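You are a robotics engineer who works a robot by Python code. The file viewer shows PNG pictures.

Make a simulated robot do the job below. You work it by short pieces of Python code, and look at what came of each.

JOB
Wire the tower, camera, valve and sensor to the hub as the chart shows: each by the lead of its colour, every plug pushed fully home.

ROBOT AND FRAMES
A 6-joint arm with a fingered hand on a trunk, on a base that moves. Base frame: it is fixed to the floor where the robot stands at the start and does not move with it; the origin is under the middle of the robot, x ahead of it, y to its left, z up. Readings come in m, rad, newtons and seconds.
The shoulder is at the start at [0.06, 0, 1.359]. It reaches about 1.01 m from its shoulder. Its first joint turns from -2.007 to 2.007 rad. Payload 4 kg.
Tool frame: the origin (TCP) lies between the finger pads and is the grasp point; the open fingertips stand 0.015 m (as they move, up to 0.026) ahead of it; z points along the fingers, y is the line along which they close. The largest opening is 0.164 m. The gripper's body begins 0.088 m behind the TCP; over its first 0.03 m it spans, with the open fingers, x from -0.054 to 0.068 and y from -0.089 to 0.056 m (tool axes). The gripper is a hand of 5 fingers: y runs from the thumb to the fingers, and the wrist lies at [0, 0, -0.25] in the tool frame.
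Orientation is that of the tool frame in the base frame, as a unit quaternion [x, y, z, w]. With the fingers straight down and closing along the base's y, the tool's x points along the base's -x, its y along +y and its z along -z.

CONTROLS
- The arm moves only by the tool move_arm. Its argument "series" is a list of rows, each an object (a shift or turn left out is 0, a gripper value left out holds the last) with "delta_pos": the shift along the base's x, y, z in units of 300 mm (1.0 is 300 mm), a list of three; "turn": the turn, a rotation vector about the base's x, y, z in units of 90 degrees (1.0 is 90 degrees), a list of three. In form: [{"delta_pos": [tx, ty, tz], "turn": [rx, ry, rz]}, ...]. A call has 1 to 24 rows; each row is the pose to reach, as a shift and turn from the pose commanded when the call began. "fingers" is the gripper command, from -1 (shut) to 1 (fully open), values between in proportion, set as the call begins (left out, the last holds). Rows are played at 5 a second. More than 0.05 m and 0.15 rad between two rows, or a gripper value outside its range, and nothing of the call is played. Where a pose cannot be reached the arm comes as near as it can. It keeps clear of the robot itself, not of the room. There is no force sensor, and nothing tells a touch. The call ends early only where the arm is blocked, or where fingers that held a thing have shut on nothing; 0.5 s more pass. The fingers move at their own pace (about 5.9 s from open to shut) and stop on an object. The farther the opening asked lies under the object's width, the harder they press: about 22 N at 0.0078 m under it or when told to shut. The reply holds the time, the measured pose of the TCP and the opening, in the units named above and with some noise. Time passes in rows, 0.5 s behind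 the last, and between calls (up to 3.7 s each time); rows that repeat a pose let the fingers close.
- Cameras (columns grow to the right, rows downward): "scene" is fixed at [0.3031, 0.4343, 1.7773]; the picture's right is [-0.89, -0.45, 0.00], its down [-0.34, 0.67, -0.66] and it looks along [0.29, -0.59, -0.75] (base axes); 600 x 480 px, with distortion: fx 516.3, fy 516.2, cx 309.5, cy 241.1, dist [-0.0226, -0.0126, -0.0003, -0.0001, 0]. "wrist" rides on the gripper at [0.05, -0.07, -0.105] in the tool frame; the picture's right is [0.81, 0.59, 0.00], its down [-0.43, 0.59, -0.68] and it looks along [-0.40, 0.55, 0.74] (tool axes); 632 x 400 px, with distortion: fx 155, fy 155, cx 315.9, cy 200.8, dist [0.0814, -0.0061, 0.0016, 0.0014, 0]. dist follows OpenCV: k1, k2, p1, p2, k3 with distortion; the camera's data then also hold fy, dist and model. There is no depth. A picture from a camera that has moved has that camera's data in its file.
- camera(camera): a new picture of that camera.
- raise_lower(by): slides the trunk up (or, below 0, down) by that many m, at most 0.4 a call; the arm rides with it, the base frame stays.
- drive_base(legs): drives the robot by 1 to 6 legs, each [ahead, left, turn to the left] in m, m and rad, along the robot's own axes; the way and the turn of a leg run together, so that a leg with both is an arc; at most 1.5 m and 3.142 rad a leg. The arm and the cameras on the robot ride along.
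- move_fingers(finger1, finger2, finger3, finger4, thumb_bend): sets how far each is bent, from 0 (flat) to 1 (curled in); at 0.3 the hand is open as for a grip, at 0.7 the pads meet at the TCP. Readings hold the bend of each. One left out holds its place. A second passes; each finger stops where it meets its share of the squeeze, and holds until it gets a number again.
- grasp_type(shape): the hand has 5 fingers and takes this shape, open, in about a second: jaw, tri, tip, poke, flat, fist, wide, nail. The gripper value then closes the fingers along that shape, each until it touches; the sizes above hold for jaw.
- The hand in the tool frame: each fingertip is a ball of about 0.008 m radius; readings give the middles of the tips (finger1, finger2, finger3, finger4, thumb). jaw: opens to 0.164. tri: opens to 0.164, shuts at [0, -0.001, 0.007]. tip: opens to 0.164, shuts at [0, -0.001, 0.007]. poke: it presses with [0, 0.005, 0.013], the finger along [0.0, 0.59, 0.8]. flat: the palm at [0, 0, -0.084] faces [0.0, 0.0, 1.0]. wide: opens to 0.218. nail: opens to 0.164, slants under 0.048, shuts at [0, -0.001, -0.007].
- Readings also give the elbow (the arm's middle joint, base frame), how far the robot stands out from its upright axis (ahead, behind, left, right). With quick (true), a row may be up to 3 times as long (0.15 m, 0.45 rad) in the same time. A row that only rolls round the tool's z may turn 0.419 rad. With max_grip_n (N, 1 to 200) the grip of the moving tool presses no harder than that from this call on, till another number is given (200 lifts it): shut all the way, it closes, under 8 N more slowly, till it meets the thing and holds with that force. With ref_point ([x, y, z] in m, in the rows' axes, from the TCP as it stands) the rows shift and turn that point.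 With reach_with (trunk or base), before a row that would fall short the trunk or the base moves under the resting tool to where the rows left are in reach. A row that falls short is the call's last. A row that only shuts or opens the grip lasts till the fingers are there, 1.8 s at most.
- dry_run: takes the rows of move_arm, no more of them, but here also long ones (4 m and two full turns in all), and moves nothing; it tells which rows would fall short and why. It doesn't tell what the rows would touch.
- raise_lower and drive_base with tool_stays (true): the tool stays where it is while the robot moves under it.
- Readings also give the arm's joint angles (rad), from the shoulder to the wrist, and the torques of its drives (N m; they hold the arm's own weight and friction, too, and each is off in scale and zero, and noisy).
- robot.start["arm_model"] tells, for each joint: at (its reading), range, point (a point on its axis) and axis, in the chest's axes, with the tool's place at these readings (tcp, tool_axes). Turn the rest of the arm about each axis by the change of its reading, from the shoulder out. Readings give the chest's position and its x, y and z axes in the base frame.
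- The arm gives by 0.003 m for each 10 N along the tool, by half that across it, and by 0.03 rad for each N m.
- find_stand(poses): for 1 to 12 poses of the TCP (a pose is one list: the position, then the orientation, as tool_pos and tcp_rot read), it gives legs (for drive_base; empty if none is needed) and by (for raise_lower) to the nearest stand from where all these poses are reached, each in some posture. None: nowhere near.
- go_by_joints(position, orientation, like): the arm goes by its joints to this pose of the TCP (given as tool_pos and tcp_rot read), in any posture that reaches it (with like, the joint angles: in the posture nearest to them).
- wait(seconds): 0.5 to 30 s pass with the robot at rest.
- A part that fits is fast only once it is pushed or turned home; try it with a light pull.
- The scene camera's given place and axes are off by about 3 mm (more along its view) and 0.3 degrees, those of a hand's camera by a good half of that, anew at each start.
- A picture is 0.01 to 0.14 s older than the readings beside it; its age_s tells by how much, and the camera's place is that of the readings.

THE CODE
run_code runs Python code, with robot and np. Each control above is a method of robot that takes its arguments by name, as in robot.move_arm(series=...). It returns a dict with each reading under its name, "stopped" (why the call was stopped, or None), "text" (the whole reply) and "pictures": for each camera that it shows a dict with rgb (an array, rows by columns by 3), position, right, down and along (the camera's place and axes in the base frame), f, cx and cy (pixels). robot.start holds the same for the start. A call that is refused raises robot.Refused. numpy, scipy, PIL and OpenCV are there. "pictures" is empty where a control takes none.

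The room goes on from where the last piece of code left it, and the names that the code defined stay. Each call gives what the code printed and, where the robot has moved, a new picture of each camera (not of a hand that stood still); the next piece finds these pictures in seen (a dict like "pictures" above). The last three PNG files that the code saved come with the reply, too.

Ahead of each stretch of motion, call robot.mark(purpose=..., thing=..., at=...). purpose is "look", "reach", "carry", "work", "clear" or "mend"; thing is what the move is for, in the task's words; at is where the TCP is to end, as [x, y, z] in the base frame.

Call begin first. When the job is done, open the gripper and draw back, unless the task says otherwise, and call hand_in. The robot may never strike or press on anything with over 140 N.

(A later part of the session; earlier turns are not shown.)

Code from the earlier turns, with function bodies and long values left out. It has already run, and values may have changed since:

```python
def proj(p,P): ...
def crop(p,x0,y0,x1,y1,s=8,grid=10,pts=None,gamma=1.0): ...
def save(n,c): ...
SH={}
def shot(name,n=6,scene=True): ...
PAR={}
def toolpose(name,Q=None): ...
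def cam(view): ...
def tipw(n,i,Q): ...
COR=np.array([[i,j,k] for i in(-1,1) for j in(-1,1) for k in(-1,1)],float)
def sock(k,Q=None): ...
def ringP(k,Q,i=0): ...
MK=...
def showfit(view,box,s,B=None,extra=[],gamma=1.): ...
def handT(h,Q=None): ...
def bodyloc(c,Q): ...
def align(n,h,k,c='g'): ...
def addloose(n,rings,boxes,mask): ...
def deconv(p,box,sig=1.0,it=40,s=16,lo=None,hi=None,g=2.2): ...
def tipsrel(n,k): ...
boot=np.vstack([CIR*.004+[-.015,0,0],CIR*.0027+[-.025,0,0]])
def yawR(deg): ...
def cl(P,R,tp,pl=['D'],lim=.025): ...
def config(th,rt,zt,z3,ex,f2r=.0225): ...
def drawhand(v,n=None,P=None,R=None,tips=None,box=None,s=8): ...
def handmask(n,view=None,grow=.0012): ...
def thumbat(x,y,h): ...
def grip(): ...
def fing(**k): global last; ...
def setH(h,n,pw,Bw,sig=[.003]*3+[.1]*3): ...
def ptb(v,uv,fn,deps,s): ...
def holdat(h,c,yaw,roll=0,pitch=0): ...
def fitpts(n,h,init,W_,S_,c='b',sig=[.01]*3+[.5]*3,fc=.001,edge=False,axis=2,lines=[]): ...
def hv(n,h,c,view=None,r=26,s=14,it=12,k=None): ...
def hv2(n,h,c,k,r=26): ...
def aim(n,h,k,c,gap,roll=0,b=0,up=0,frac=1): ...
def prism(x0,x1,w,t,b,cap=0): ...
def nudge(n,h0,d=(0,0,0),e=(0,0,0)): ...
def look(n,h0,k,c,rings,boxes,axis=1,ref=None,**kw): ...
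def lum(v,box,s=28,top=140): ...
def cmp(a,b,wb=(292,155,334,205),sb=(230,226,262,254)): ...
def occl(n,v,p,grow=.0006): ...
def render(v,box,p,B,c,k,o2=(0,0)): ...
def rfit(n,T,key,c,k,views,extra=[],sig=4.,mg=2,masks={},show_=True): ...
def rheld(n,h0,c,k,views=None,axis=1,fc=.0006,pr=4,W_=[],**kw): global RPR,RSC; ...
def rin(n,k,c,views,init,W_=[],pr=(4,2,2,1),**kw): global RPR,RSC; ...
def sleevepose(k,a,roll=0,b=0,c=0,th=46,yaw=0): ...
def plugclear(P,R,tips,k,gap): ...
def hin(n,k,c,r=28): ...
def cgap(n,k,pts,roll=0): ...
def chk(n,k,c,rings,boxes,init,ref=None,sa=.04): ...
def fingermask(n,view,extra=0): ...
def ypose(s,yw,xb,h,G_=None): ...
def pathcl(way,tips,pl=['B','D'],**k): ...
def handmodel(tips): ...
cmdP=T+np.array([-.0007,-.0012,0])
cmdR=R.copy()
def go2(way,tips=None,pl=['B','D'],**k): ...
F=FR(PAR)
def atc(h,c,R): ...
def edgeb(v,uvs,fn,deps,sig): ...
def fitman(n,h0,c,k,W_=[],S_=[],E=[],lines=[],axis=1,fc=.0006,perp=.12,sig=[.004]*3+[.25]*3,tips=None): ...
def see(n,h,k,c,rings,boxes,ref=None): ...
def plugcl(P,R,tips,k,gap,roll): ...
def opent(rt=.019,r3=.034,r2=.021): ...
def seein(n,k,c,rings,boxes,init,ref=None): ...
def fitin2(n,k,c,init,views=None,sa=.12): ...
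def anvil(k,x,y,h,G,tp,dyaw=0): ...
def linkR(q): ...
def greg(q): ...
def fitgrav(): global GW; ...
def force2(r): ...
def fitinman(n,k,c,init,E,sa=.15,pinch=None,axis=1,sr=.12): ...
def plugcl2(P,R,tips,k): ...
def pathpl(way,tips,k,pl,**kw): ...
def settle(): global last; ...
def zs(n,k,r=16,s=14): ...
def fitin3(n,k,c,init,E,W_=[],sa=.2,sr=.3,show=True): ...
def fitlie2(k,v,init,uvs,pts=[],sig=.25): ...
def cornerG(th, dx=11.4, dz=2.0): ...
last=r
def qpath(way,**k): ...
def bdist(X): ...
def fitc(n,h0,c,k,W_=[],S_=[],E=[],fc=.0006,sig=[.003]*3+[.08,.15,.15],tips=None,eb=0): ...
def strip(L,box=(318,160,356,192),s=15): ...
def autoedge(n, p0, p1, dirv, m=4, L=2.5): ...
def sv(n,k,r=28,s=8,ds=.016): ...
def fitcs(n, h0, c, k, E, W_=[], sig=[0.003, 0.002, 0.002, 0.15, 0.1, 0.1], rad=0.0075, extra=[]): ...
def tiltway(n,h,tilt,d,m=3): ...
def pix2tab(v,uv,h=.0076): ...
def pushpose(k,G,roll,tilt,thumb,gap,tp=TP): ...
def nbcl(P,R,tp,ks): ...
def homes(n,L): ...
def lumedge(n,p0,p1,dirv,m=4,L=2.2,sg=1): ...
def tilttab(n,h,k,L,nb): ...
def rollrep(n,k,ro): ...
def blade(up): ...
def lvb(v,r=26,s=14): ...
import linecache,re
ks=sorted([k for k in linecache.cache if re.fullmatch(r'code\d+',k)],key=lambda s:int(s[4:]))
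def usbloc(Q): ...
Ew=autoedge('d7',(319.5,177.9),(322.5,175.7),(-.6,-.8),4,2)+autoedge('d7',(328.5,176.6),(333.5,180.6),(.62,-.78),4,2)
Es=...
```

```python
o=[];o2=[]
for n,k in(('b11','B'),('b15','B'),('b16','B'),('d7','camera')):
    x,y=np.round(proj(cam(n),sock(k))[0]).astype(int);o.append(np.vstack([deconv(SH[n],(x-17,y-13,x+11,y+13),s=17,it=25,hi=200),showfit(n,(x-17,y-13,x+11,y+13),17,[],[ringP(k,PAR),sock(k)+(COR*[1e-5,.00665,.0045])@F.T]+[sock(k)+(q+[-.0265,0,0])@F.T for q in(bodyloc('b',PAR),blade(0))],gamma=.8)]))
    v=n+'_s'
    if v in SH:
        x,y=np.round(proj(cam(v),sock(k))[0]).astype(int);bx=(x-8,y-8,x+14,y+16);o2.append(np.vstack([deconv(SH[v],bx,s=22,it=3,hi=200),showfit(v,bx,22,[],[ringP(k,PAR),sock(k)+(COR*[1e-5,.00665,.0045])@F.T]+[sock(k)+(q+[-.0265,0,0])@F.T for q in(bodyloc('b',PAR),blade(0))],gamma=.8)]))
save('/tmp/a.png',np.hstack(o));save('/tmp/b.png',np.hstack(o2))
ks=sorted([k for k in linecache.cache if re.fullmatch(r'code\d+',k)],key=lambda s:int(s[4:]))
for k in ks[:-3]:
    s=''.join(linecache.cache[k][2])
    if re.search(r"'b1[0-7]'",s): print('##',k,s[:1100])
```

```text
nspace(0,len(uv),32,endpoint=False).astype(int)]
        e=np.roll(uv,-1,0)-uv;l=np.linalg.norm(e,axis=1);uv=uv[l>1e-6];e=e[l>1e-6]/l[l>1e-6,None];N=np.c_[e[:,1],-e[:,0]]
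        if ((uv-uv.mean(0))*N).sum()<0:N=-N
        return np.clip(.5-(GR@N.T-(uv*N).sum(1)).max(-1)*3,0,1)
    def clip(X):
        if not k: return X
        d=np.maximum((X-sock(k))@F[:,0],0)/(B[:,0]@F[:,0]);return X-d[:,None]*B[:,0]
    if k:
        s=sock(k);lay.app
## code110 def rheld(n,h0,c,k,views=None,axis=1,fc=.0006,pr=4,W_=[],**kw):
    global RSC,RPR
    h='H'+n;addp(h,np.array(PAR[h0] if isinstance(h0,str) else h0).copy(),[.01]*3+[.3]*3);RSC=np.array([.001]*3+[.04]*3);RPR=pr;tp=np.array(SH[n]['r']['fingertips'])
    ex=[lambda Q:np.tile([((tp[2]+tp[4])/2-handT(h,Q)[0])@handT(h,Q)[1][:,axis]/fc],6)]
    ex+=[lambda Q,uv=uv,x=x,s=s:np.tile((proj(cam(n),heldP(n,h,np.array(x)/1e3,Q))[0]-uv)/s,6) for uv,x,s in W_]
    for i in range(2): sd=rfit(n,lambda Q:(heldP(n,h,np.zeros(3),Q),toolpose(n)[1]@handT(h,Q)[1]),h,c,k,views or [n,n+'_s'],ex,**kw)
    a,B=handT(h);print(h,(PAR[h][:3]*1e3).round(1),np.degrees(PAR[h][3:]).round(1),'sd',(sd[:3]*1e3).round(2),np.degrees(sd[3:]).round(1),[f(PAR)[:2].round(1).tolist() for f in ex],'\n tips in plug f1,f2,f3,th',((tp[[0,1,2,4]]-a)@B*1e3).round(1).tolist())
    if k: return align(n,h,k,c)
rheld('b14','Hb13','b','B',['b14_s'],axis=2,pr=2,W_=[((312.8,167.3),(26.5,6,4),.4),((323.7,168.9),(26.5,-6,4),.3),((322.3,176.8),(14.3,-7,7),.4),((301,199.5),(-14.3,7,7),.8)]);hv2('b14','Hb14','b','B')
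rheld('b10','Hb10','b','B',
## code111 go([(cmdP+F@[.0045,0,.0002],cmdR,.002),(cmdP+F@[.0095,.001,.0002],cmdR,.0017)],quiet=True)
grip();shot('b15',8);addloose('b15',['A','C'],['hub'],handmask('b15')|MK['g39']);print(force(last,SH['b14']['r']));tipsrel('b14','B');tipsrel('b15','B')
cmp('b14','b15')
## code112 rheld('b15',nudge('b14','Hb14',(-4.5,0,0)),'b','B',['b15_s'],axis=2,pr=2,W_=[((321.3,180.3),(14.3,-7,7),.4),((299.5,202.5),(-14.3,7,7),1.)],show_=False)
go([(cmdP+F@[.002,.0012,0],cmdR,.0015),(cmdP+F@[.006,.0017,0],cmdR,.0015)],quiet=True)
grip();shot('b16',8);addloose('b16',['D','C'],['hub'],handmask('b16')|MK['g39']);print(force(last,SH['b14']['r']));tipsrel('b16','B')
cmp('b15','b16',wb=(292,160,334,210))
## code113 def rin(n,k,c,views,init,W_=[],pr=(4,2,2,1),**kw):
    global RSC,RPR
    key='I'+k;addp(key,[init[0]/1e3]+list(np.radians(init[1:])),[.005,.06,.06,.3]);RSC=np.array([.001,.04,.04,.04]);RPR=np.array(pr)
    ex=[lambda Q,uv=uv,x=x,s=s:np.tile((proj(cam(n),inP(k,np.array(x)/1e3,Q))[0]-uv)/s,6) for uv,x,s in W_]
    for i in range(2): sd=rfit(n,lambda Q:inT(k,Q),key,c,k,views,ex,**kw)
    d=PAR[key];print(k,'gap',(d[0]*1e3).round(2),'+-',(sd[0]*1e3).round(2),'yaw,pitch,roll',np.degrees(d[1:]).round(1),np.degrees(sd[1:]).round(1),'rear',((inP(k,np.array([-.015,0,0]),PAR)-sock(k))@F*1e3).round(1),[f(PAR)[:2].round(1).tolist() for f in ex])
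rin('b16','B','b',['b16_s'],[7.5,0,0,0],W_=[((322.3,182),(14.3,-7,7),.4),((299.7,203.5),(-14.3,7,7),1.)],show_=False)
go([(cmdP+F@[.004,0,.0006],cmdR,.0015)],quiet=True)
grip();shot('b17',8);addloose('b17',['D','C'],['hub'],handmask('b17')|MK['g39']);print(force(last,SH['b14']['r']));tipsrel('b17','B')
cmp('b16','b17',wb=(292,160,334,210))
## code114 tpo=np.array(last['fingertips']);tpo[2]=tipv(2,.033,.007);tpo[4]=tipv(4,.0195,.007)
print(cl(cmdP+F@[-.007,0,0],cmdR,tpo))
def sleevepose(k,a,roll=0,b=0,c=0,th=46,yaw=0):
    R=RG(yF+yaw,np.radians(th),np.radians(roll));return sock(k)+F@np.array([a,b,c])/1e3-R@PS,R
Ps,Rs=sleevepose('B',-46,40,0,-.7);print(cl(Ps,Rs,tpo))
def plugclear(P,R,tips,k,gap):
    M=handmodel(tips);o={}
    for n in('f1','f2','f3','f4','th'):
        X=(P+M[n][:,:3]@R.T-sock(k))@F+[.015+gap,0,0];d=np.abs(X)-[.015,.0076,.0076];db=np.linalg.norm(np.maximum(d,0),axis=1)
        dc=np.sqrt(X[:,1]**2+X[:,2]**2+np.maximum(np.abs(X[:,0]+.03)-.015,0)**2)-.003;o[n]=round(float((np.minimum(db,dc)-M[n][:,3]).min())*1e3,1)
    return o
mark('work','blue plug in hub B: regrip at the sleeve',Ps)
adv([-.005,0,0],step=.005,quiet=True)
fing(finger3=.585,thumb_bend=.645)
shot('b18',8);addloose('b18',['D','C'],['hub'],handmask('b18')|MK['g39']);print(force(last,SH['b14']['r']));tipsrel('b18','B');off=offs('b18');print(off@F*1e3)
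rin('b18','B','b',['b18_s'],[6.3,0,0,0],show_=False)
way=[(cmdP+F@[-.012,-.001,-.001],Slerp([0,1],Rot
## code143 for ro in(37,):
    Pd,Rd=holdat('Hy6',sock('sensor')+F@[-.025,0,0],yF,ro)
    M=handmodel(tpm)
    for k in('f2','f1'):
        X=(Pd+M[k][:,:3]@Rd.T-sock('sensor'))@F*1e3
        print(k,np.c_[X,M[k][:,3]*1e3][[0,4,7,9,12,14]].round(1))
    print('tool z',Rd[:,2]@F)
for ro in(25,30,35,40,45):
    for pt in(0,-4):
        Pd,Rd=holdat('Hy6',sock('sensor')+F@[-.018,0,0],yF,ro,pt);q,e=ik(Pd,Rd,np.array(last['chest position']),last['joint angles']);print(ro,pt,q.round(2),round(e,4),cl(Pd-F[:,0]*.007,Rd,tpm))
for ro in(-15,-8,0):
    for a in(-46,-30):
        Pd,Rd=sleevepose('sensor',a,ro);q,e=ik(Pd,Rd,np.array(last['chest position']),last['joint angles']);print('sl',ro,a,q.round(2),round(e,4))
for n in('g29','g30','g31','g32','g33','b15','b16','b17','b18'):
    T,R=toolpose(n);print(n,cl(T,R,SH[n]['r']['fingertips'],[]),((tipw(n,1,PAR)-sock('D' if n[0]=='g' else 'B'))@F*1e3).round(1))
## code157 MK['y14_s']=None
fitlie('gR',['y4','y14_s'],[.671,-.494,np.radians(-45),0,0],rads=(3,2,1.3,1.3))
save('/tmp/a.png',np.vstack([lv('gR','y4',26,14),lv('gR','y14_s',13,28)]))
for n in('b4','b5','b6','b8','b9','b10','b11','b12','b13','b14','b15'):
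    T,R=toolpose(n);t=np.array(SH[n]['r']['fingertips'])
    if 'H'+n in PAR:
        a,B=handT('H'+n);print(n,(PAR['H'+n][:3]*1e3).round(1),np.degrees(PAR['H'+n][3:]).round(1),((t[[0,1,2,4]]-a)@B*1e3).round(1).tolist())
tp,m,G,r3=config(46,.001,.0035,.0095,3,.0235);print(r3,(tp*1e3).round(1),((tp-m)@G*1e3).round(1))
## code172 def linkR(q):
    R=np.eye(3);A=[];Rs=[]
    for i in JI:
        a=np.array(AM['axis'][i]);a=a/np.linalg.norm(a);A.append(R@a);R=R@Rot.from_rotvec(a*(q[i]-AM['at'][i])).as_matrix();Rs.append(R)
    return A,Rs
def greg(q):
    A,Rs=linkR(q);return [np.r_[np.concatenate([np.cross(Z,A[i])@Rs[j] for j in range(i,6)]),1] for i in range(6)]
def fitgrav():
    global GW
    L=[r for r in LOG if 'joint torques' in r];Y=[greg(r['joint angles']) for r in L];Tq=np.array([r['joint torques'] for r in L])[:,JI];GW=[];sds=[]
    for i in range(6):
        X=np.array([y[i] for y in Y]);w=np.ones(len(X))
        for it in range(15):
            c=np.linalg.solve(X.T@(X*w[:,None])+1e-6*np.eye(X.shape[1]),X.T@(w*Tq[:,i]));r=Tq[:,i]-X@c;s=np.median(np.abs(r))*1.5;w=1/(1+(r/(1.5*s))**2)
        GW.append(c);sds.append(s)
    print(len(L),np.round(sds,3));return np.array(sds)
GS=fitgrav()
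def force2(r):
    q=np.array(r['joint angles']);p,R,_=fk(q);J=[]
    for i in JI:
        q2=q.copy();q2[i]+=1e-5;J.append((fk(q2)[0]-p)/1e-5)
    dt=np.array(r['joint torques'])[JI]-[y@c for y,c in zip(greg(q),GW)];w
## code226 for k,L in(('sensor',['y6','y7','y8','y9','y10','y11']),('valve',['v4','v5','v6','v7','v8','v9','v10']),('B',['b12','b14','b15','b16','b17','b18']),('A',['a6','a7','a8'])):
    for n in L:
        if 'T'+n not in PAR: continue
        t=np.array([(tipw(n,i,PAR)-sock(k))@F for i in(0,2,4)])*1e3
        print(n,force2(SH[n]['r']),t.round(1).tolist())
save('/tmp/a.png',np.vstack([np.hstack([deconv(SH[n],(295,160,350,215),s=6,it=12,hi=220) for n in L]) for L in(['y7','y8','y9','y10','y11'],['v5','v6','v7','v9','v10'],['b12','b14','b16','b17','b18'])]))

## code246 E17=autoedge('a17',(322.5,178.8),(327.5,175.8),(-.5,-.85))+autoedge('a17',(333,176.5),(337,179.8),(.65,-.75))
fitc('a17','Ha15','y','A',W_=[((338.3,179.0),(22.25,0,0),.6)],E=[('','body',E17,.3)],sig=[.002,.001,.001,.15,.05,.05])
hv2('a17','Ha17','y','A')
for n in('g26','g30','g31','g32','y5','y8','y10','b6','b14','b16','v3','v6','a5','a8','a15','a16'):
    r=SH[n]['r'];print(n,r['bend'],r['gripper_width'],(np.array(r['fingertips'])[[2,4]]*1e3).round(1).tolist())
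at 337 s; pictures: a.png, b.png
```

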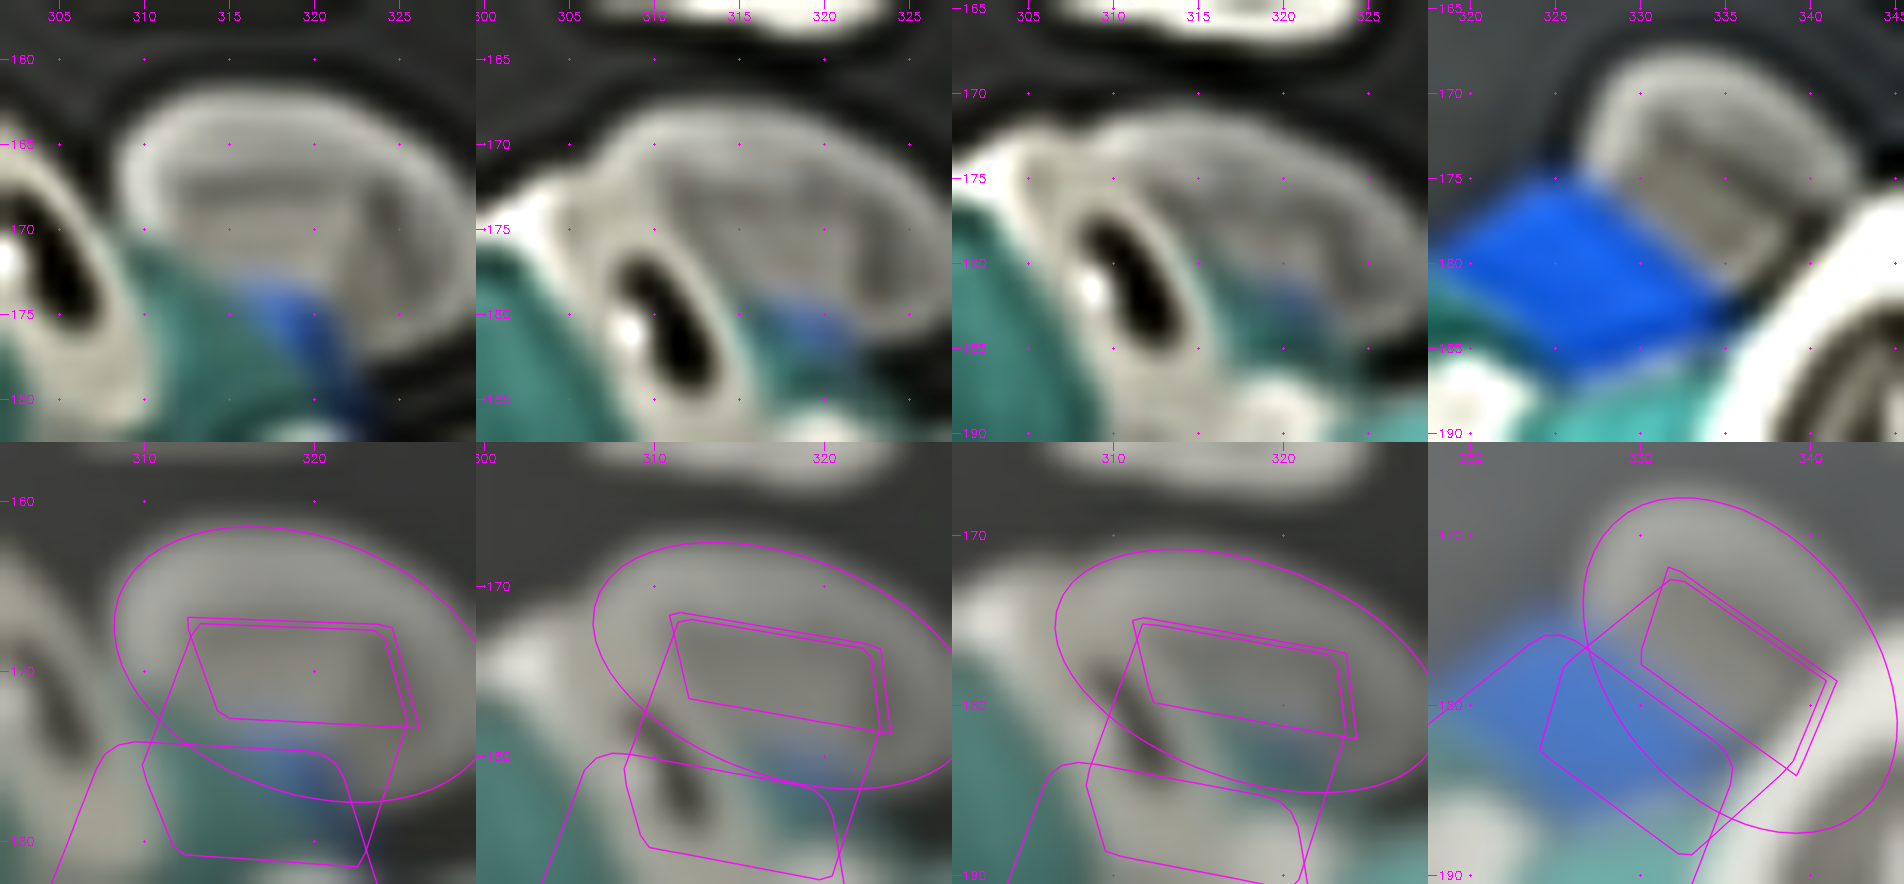

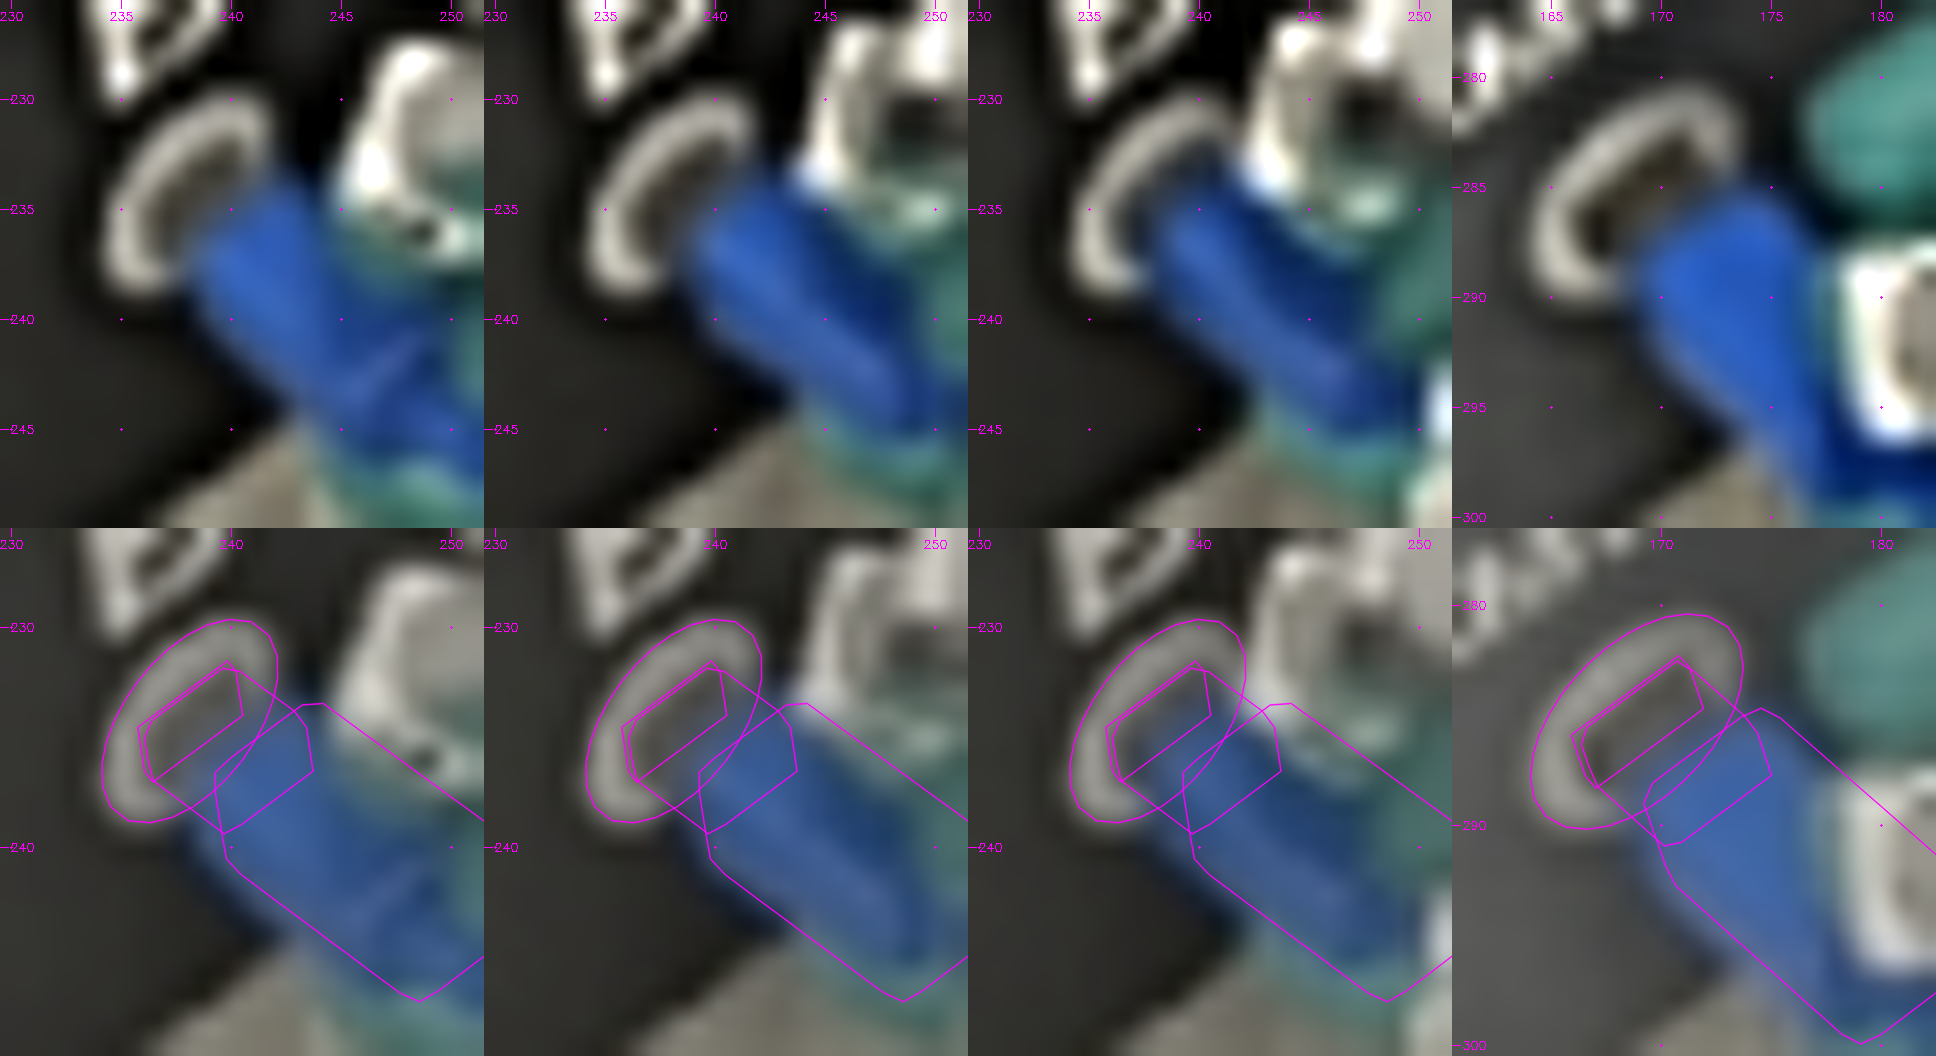

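```python
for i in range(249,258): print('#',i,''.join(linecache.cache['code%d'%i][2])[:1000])
for n in('a19','a20','a21','a22','a23','a24'): rollrep(n,'A',11)
for n in('c5','c6','c7','c8','c10','c11'): rollrep(n,'C',31)
rollrep('d6','camera',90);rollrep('d7','camera',90)
fitcs('d7','Hd6','b','camera',[('','body',Ew,.35),('_s','body',Es,.25),('','boot',[(301.3,200),(300,202.5)],.6)],sig=[.002]*3+[.05,.1,.05])
tilttab('d7','Hd7','camera',[(0,0),(8,9),(11,10),(14,10),(17,10),(20,10)],'A')
```

```text
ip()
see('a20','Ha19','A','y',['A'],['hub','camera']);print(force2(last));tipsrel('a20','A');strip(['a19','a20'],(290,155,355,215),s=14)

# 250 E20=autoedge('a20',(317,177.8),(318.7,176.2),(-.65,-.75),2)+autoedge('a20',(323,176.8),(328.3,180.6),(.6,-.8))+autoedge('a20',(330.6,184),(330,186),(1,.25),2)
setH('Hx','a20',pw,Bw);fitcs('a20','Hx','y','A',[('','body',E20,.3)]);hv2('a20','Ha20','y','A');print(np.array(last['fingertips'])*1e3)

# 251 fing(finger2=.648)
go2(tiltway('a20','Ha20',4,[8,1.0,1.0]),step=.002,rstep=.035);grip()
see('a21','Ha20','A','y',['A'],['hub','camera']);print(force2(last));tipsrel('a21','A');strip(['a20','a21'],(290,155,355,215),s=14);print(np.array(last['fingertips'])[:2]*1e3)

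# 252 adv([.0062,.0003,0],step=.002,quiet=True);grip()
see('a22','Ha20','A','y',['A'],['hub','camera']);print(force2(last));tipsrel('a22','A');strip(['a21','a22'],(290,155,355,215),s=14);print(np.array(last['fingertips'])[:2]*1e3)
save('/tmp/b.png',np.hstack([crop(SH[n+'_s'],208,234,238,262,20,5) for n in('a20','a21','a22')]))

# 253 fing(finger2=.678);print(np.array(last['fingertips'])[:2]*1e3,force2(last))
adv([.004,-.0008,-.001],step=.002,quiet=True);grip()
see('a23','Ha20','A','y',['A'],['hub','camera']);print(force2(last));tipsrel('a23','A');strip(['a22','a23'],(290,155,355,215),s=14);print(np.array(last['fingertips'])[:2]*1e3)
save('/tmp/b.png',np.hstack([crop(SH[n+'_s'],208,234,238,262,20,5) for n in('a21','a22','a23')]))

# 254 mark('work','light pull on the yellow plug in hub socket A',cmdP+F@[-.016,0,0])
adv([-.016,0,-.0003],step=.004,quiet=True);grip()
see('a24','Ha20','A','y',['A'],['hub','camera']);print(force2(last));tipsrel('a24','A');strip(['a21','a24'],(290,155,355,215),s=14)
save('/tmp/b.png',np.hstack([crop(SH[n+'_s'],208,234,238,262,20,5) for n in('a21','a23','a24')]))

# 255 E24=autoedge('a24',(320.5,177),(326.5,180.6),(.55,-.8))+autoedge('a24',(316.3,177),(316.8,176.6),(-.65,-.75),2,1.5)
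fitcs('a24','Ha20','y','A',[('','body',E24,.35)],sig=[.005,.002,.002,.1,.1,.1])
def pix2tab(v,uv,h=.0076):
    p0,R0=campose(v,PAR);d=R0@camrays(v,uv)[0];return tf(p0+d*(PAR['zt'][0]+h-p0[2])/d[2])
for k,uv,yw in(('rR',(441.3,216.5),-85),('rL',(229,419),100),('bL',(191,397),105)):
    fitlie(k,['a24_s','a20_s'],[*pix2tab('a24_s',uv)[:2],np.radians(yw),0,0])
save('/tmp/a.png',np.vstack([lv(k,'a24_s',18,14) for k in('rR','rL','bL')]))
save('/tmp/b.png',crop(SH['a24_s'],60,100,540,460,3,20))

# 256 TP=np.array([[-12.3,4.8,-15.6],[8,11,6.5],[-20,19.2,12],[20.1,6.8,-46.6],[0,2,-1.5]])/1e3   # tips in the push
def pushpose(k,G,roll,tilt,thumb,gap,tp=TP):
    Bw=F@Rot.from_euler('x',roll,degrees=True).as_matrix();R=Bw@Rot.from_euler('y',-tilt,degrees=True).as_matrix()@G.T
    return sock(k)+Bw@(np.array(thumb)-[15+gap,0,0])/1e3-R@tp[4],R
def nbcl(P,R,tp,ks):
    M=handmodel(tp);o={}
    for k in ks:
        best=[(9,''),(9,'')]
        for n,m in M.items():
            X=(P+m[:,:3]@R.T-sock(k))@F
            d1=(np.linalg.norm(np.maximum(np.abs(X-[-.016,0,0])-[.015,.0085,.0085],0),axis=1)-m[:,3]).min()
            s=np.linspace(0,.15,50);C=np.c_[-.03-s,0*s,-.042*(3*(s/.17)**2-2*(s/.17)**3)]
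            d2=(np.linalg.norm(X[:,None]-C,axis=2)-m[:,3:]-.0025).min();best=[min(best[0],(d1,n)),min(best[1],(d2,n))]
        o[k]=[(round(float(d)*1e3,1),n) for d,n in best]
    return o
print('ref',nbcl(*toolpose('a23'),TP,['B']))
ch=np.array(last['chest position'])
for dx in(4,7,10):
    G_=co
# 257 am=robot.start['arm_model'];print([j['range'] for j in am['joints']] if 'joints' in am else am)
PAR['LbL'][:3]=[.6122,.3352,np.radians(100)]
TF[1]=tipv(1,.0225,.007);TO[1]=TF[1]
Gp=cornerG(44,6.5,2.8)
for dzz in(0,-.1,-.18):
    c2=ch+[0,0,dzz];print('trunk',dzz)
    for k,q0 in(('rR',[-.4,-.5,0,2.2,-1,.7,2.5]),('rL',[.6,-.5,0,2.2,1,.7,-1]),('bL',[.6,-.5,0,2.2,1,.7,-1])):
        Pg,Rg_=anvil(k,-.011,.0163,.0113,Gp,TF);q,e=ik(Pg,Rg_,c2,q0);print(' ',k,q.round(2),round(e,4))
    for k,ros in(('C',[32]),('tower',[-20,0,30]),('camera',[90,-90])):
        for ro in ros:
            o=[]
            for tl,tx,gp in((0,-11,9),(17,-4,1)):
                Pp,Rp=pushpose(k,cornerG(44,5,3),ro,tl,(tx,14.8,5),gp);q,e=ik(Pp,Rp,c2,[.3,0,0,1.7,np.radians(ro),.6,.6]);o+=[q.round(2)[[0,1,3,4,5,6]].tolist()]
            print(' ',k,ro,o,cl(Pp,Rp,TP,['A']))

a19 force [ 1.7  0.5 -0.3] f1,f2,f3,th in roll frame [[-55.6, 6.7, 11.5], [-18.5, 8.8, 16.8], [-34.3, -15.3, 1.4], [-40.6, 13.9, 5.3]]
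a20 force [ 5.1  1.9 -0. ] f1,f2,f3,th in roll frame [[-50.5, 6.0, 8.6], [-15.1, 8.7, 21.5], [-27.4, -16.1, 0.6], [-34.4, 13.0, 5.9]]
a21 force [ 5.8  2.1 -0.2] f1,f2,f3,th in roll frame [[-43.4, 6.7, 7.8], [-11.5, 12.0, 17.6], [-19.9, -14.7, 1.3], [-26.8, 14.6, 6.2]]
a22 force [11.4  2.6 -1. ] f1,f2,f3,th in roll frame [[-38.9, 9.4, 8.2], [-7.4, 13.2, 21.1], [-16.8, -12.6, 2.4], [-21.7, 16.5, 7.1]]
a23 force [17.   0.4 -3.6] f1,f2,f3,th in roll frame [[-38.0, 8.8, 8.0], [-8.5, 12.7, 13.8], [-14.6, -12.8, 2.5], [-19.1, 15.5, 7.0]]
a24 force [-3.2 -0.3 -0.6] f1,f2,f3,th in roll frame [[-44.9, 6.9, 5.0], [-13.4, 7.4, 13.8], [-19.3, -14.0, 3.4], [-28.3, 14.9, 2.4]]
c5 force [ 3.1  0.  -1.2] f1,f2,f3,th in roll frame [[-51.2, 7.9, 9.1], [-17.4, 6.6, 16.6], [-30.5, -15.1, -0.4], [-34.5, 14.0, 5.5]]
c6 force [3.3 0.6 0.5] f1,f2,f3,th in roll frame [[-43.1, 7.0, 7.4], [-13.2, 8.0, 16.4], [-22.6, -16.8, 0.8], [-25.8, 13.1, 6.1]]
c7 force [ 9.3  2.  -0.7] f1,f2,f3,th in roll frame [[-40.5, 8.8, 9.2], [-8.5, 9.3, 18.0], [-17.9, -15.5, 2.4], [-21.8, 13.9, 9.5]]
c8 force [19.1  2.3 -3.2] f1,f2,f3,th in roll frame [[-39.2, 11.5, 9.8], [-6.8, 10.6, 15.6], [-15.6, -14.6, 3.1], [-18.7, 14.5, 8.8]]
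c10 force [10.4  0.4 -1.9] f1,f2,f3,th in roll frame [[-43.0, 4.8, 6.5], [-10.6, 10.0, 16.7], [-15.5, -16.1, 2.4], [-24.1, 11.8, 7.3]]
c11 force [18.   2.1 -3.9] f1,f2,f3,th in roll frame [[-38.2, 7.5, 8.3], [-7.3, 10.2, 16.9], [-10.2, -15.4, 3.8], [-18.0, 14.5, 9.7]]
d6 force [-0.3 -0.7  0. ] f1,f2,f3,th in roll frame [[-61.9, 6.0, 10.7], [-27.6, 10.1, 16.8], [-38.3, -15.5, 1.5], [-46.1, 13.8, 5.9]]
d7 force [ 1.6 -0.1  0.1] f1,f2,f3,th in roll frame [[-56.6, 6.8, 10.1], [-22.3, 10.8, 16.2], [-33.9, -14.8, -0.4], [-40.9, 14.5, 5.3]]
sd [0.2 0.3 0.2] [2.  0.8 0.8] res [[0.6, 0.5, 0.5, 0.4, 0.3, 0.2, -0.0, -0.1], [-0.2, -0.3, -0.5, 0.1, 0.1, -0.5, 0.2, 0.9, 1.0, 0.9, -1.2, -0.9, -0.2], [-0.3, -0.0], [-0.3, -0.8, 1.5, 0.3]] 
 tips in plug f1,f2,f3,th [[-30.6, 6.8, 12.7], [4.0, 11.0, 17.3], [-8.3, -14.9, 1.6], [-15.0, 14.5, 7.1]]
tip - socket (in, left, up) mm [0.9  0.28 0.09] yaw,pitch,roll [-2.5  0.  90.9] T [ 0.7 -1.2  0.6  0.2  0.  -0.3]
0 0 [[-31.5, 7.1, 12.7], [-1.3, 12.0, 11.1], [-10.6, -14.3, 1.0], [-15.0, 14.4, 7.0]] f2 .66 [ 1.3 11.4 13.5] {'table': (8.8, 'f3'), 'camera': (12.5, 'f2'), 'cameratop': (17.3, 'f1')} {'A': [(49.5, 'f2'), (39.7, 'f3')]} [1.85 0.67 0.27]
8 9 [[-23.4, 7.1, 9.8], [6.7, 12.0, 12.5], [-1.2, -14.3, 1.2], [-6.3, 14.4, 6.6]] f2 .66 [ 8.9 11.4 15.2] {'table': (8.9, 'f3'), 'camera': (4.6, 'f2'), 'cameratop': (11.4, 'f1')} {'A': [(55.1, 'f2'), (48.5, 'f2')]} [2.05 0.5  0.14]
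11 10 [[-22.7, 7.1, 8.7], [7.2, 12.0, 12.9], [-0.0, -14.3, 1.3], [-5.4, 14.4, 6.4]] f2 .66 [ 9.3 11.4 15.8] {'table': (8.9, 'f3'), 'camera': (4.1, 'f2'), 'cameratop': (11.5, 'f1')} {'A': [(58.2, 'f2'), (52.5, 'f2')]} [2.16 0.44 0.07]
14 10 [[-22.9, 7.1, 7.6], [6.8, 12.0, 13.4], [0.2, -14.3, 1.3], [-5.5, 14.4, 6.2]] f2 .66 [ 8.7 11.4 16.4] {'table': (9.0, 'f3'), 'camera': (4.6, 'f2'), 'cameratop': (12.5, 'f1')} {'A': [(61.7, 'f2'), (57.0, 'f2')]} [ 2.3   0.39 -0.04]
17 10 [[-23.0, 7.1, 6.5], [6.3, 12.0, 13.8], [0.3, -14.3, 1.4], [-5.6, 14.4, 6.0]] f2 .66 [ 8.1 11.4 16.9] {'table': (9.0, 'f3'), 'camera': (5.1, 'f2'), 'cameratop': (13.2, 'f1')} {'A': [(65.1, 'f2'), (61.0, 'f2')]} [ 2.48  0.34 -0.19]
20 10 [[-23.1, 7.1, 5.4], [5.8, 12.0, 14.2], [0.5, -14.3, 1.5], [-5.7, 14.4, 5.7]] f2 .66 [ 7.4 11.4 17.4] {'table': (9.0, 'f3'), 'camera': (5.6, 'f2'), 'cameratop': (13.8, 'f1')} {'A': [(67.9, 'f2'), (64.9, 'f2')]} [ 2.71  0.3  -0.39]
at 337 s; pictures: none, as the robot has not moved
```

```python
T,R=toolpose('d7');a_,B_=handT('Hd7');pw=T+R@a_;Bw=R@B_
w=tiltway('d7','Hd7',13,[10,-1.2,.2]);w[0]=(w[0][0]+F@[0,-.0005,0],w[0][1]);w[1]=(w[1][0]+F@[0,-.0003,0],w[1][1])
go2(w,step=.002,rstep=.03);grip()
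see('d8','Hd7','camera','b',['camera'],['camera'],'d6');rollrep('d8','camera',90)
def cmpd(L):
    save('/tmp/b.png',np.hstack([deconv(SH[n+'_s'],(158,274,194,308),s=17,it=3,hi=200) for n in L]));strip(L,(290,160,350,215),s=10)
cmpd(['d7','d8'])
```

```text
8 rows min [ 0.16  0.01  0.    2.01  1.86  0.41 -0.04] max [0.27 0.05 0.   2.06 2.29 0.67 0.26] maxstep 0.08 err 0.0
 rows 8 err mm uvz [-1.  -0.2 -0.9] mrad [-2.1 10.4 -2.2]
bend [0.84, 0.63, 0.58, 1.0, 0.78] f3 [-21.1  20.2  13.1] r29.2 th [ 0.2  2.2 -1.5] d31.5
force [4.3 0.8 1.2]
tip - socket (in, left, up) mm [ 9.95 -9.22 -0.32] yaw,pitch,roll [-15.7   0.2  90.8] T [0.4 0.2 0.5 0.  0.1 0.5]
d8 force [ 0.6 -1.1  1.2] f1,f2,f3,th in roll frame [[-48.4, 6.6, 6.1], [-16.4, 10.5, 19.9], [-25.4, -16.2, -0.5], [-31.7, 14.1, 5.2]]
at 339 s; pictures: scene, wrist, b.png, a.png
```

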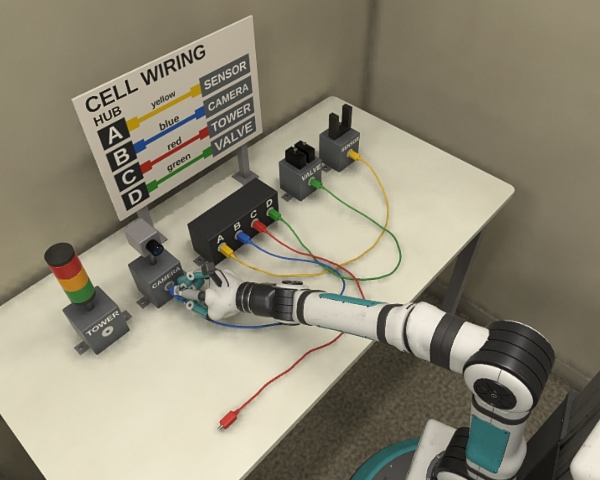

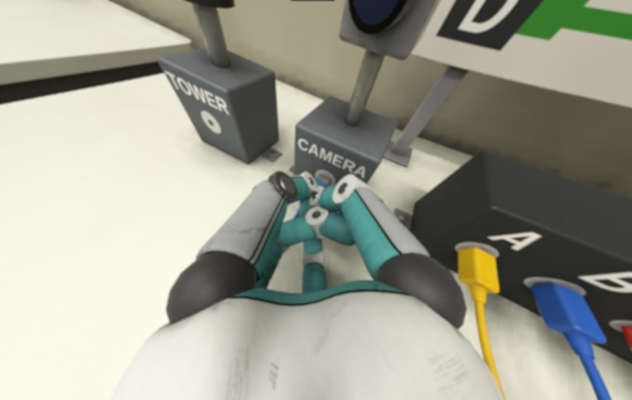

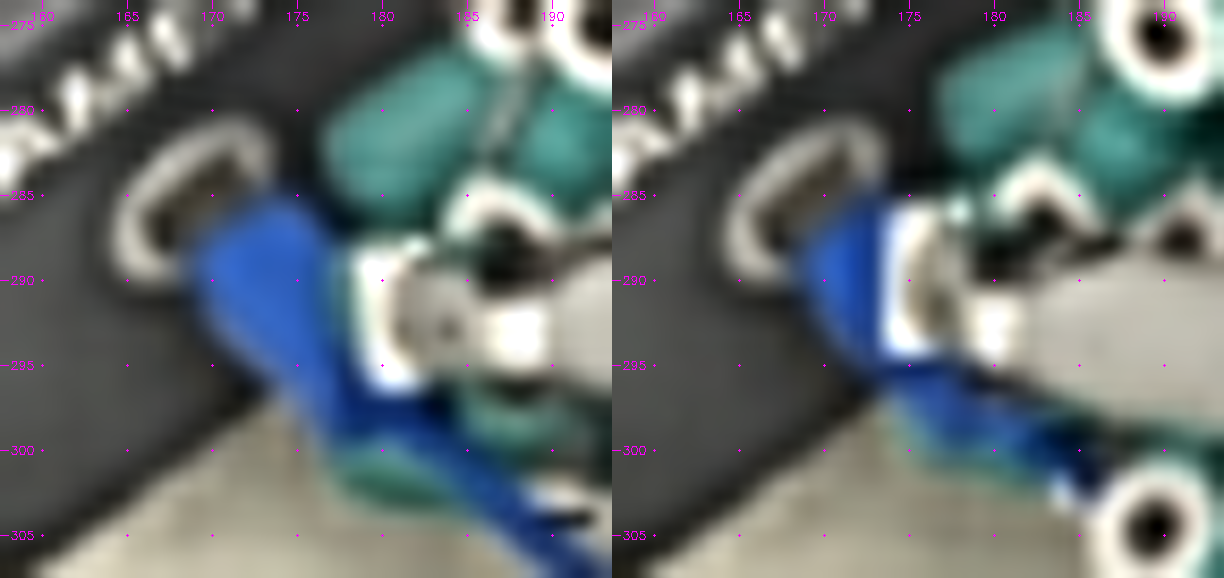

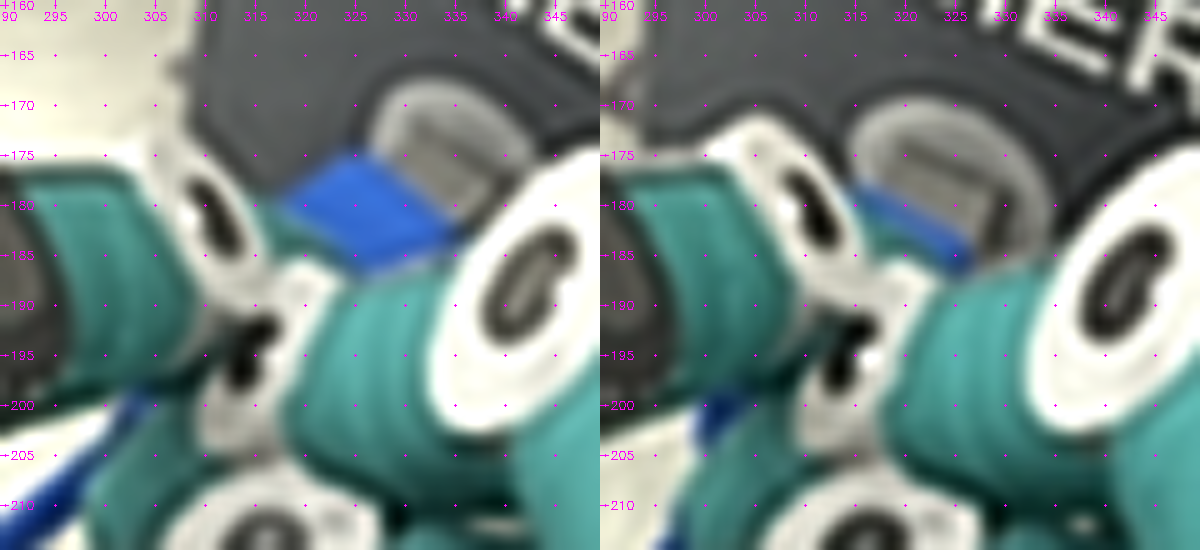

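```python
shot('d8',n=20);addloose('d8',['camera'],['camera'],handmask('d8')|MK['g39'])
def slotv(L,dep=0.):
    o=[];o2=[]
    for n,k in L:
        ex=[ringP(k,PAR),sock(k)+(COR*[1e-5,.00665,.0045])@F.T]+[sock(k)+(q+[-.0265+dep,0,0])@F.T for q in(bodyloc('b',PAR),blade(0),boot)]
        x,y=np.round(proj(cam(n),sock(k))[0]).astype(int);bx=(x-14,y-13,x+13,y+12);o.append(np.vstack([deconv(SH[n],bx,s=23,it=30,hi=190),showfit(n,bx,23,[],ex,gamma=.8)]))
        v=n+'_s'
        x,y=np.round(proj(cam(v),sock(k))[0]).astype(int);bx=(x-8,y-8,x+19,y+19);o2.append(np.vstack([deconv(SH[v],bx,s=23,it=3,hi=200),showfit(v,bx,23,[],ex,gamma=.8)]))
    save('/tmp/a.png',np.hstack(o));save('/tmp/b.png',np.hstack(o2))
slotv([('d6','camera'),('d7','camera'),('d8','camera')]);rollrep('d8','camera',90)
```

```text
d8 force [ 0.6 -1.1  1.2] f1,f2,f3,th in roll frame [[-48.4, 6.6, 6.1], [-16.5, 10.5, 19.9], [-25.4, -16.2, -0.5], [-31.8, 14.1, 5.2]]
at 339 s; pictures: a.png, b.png
```

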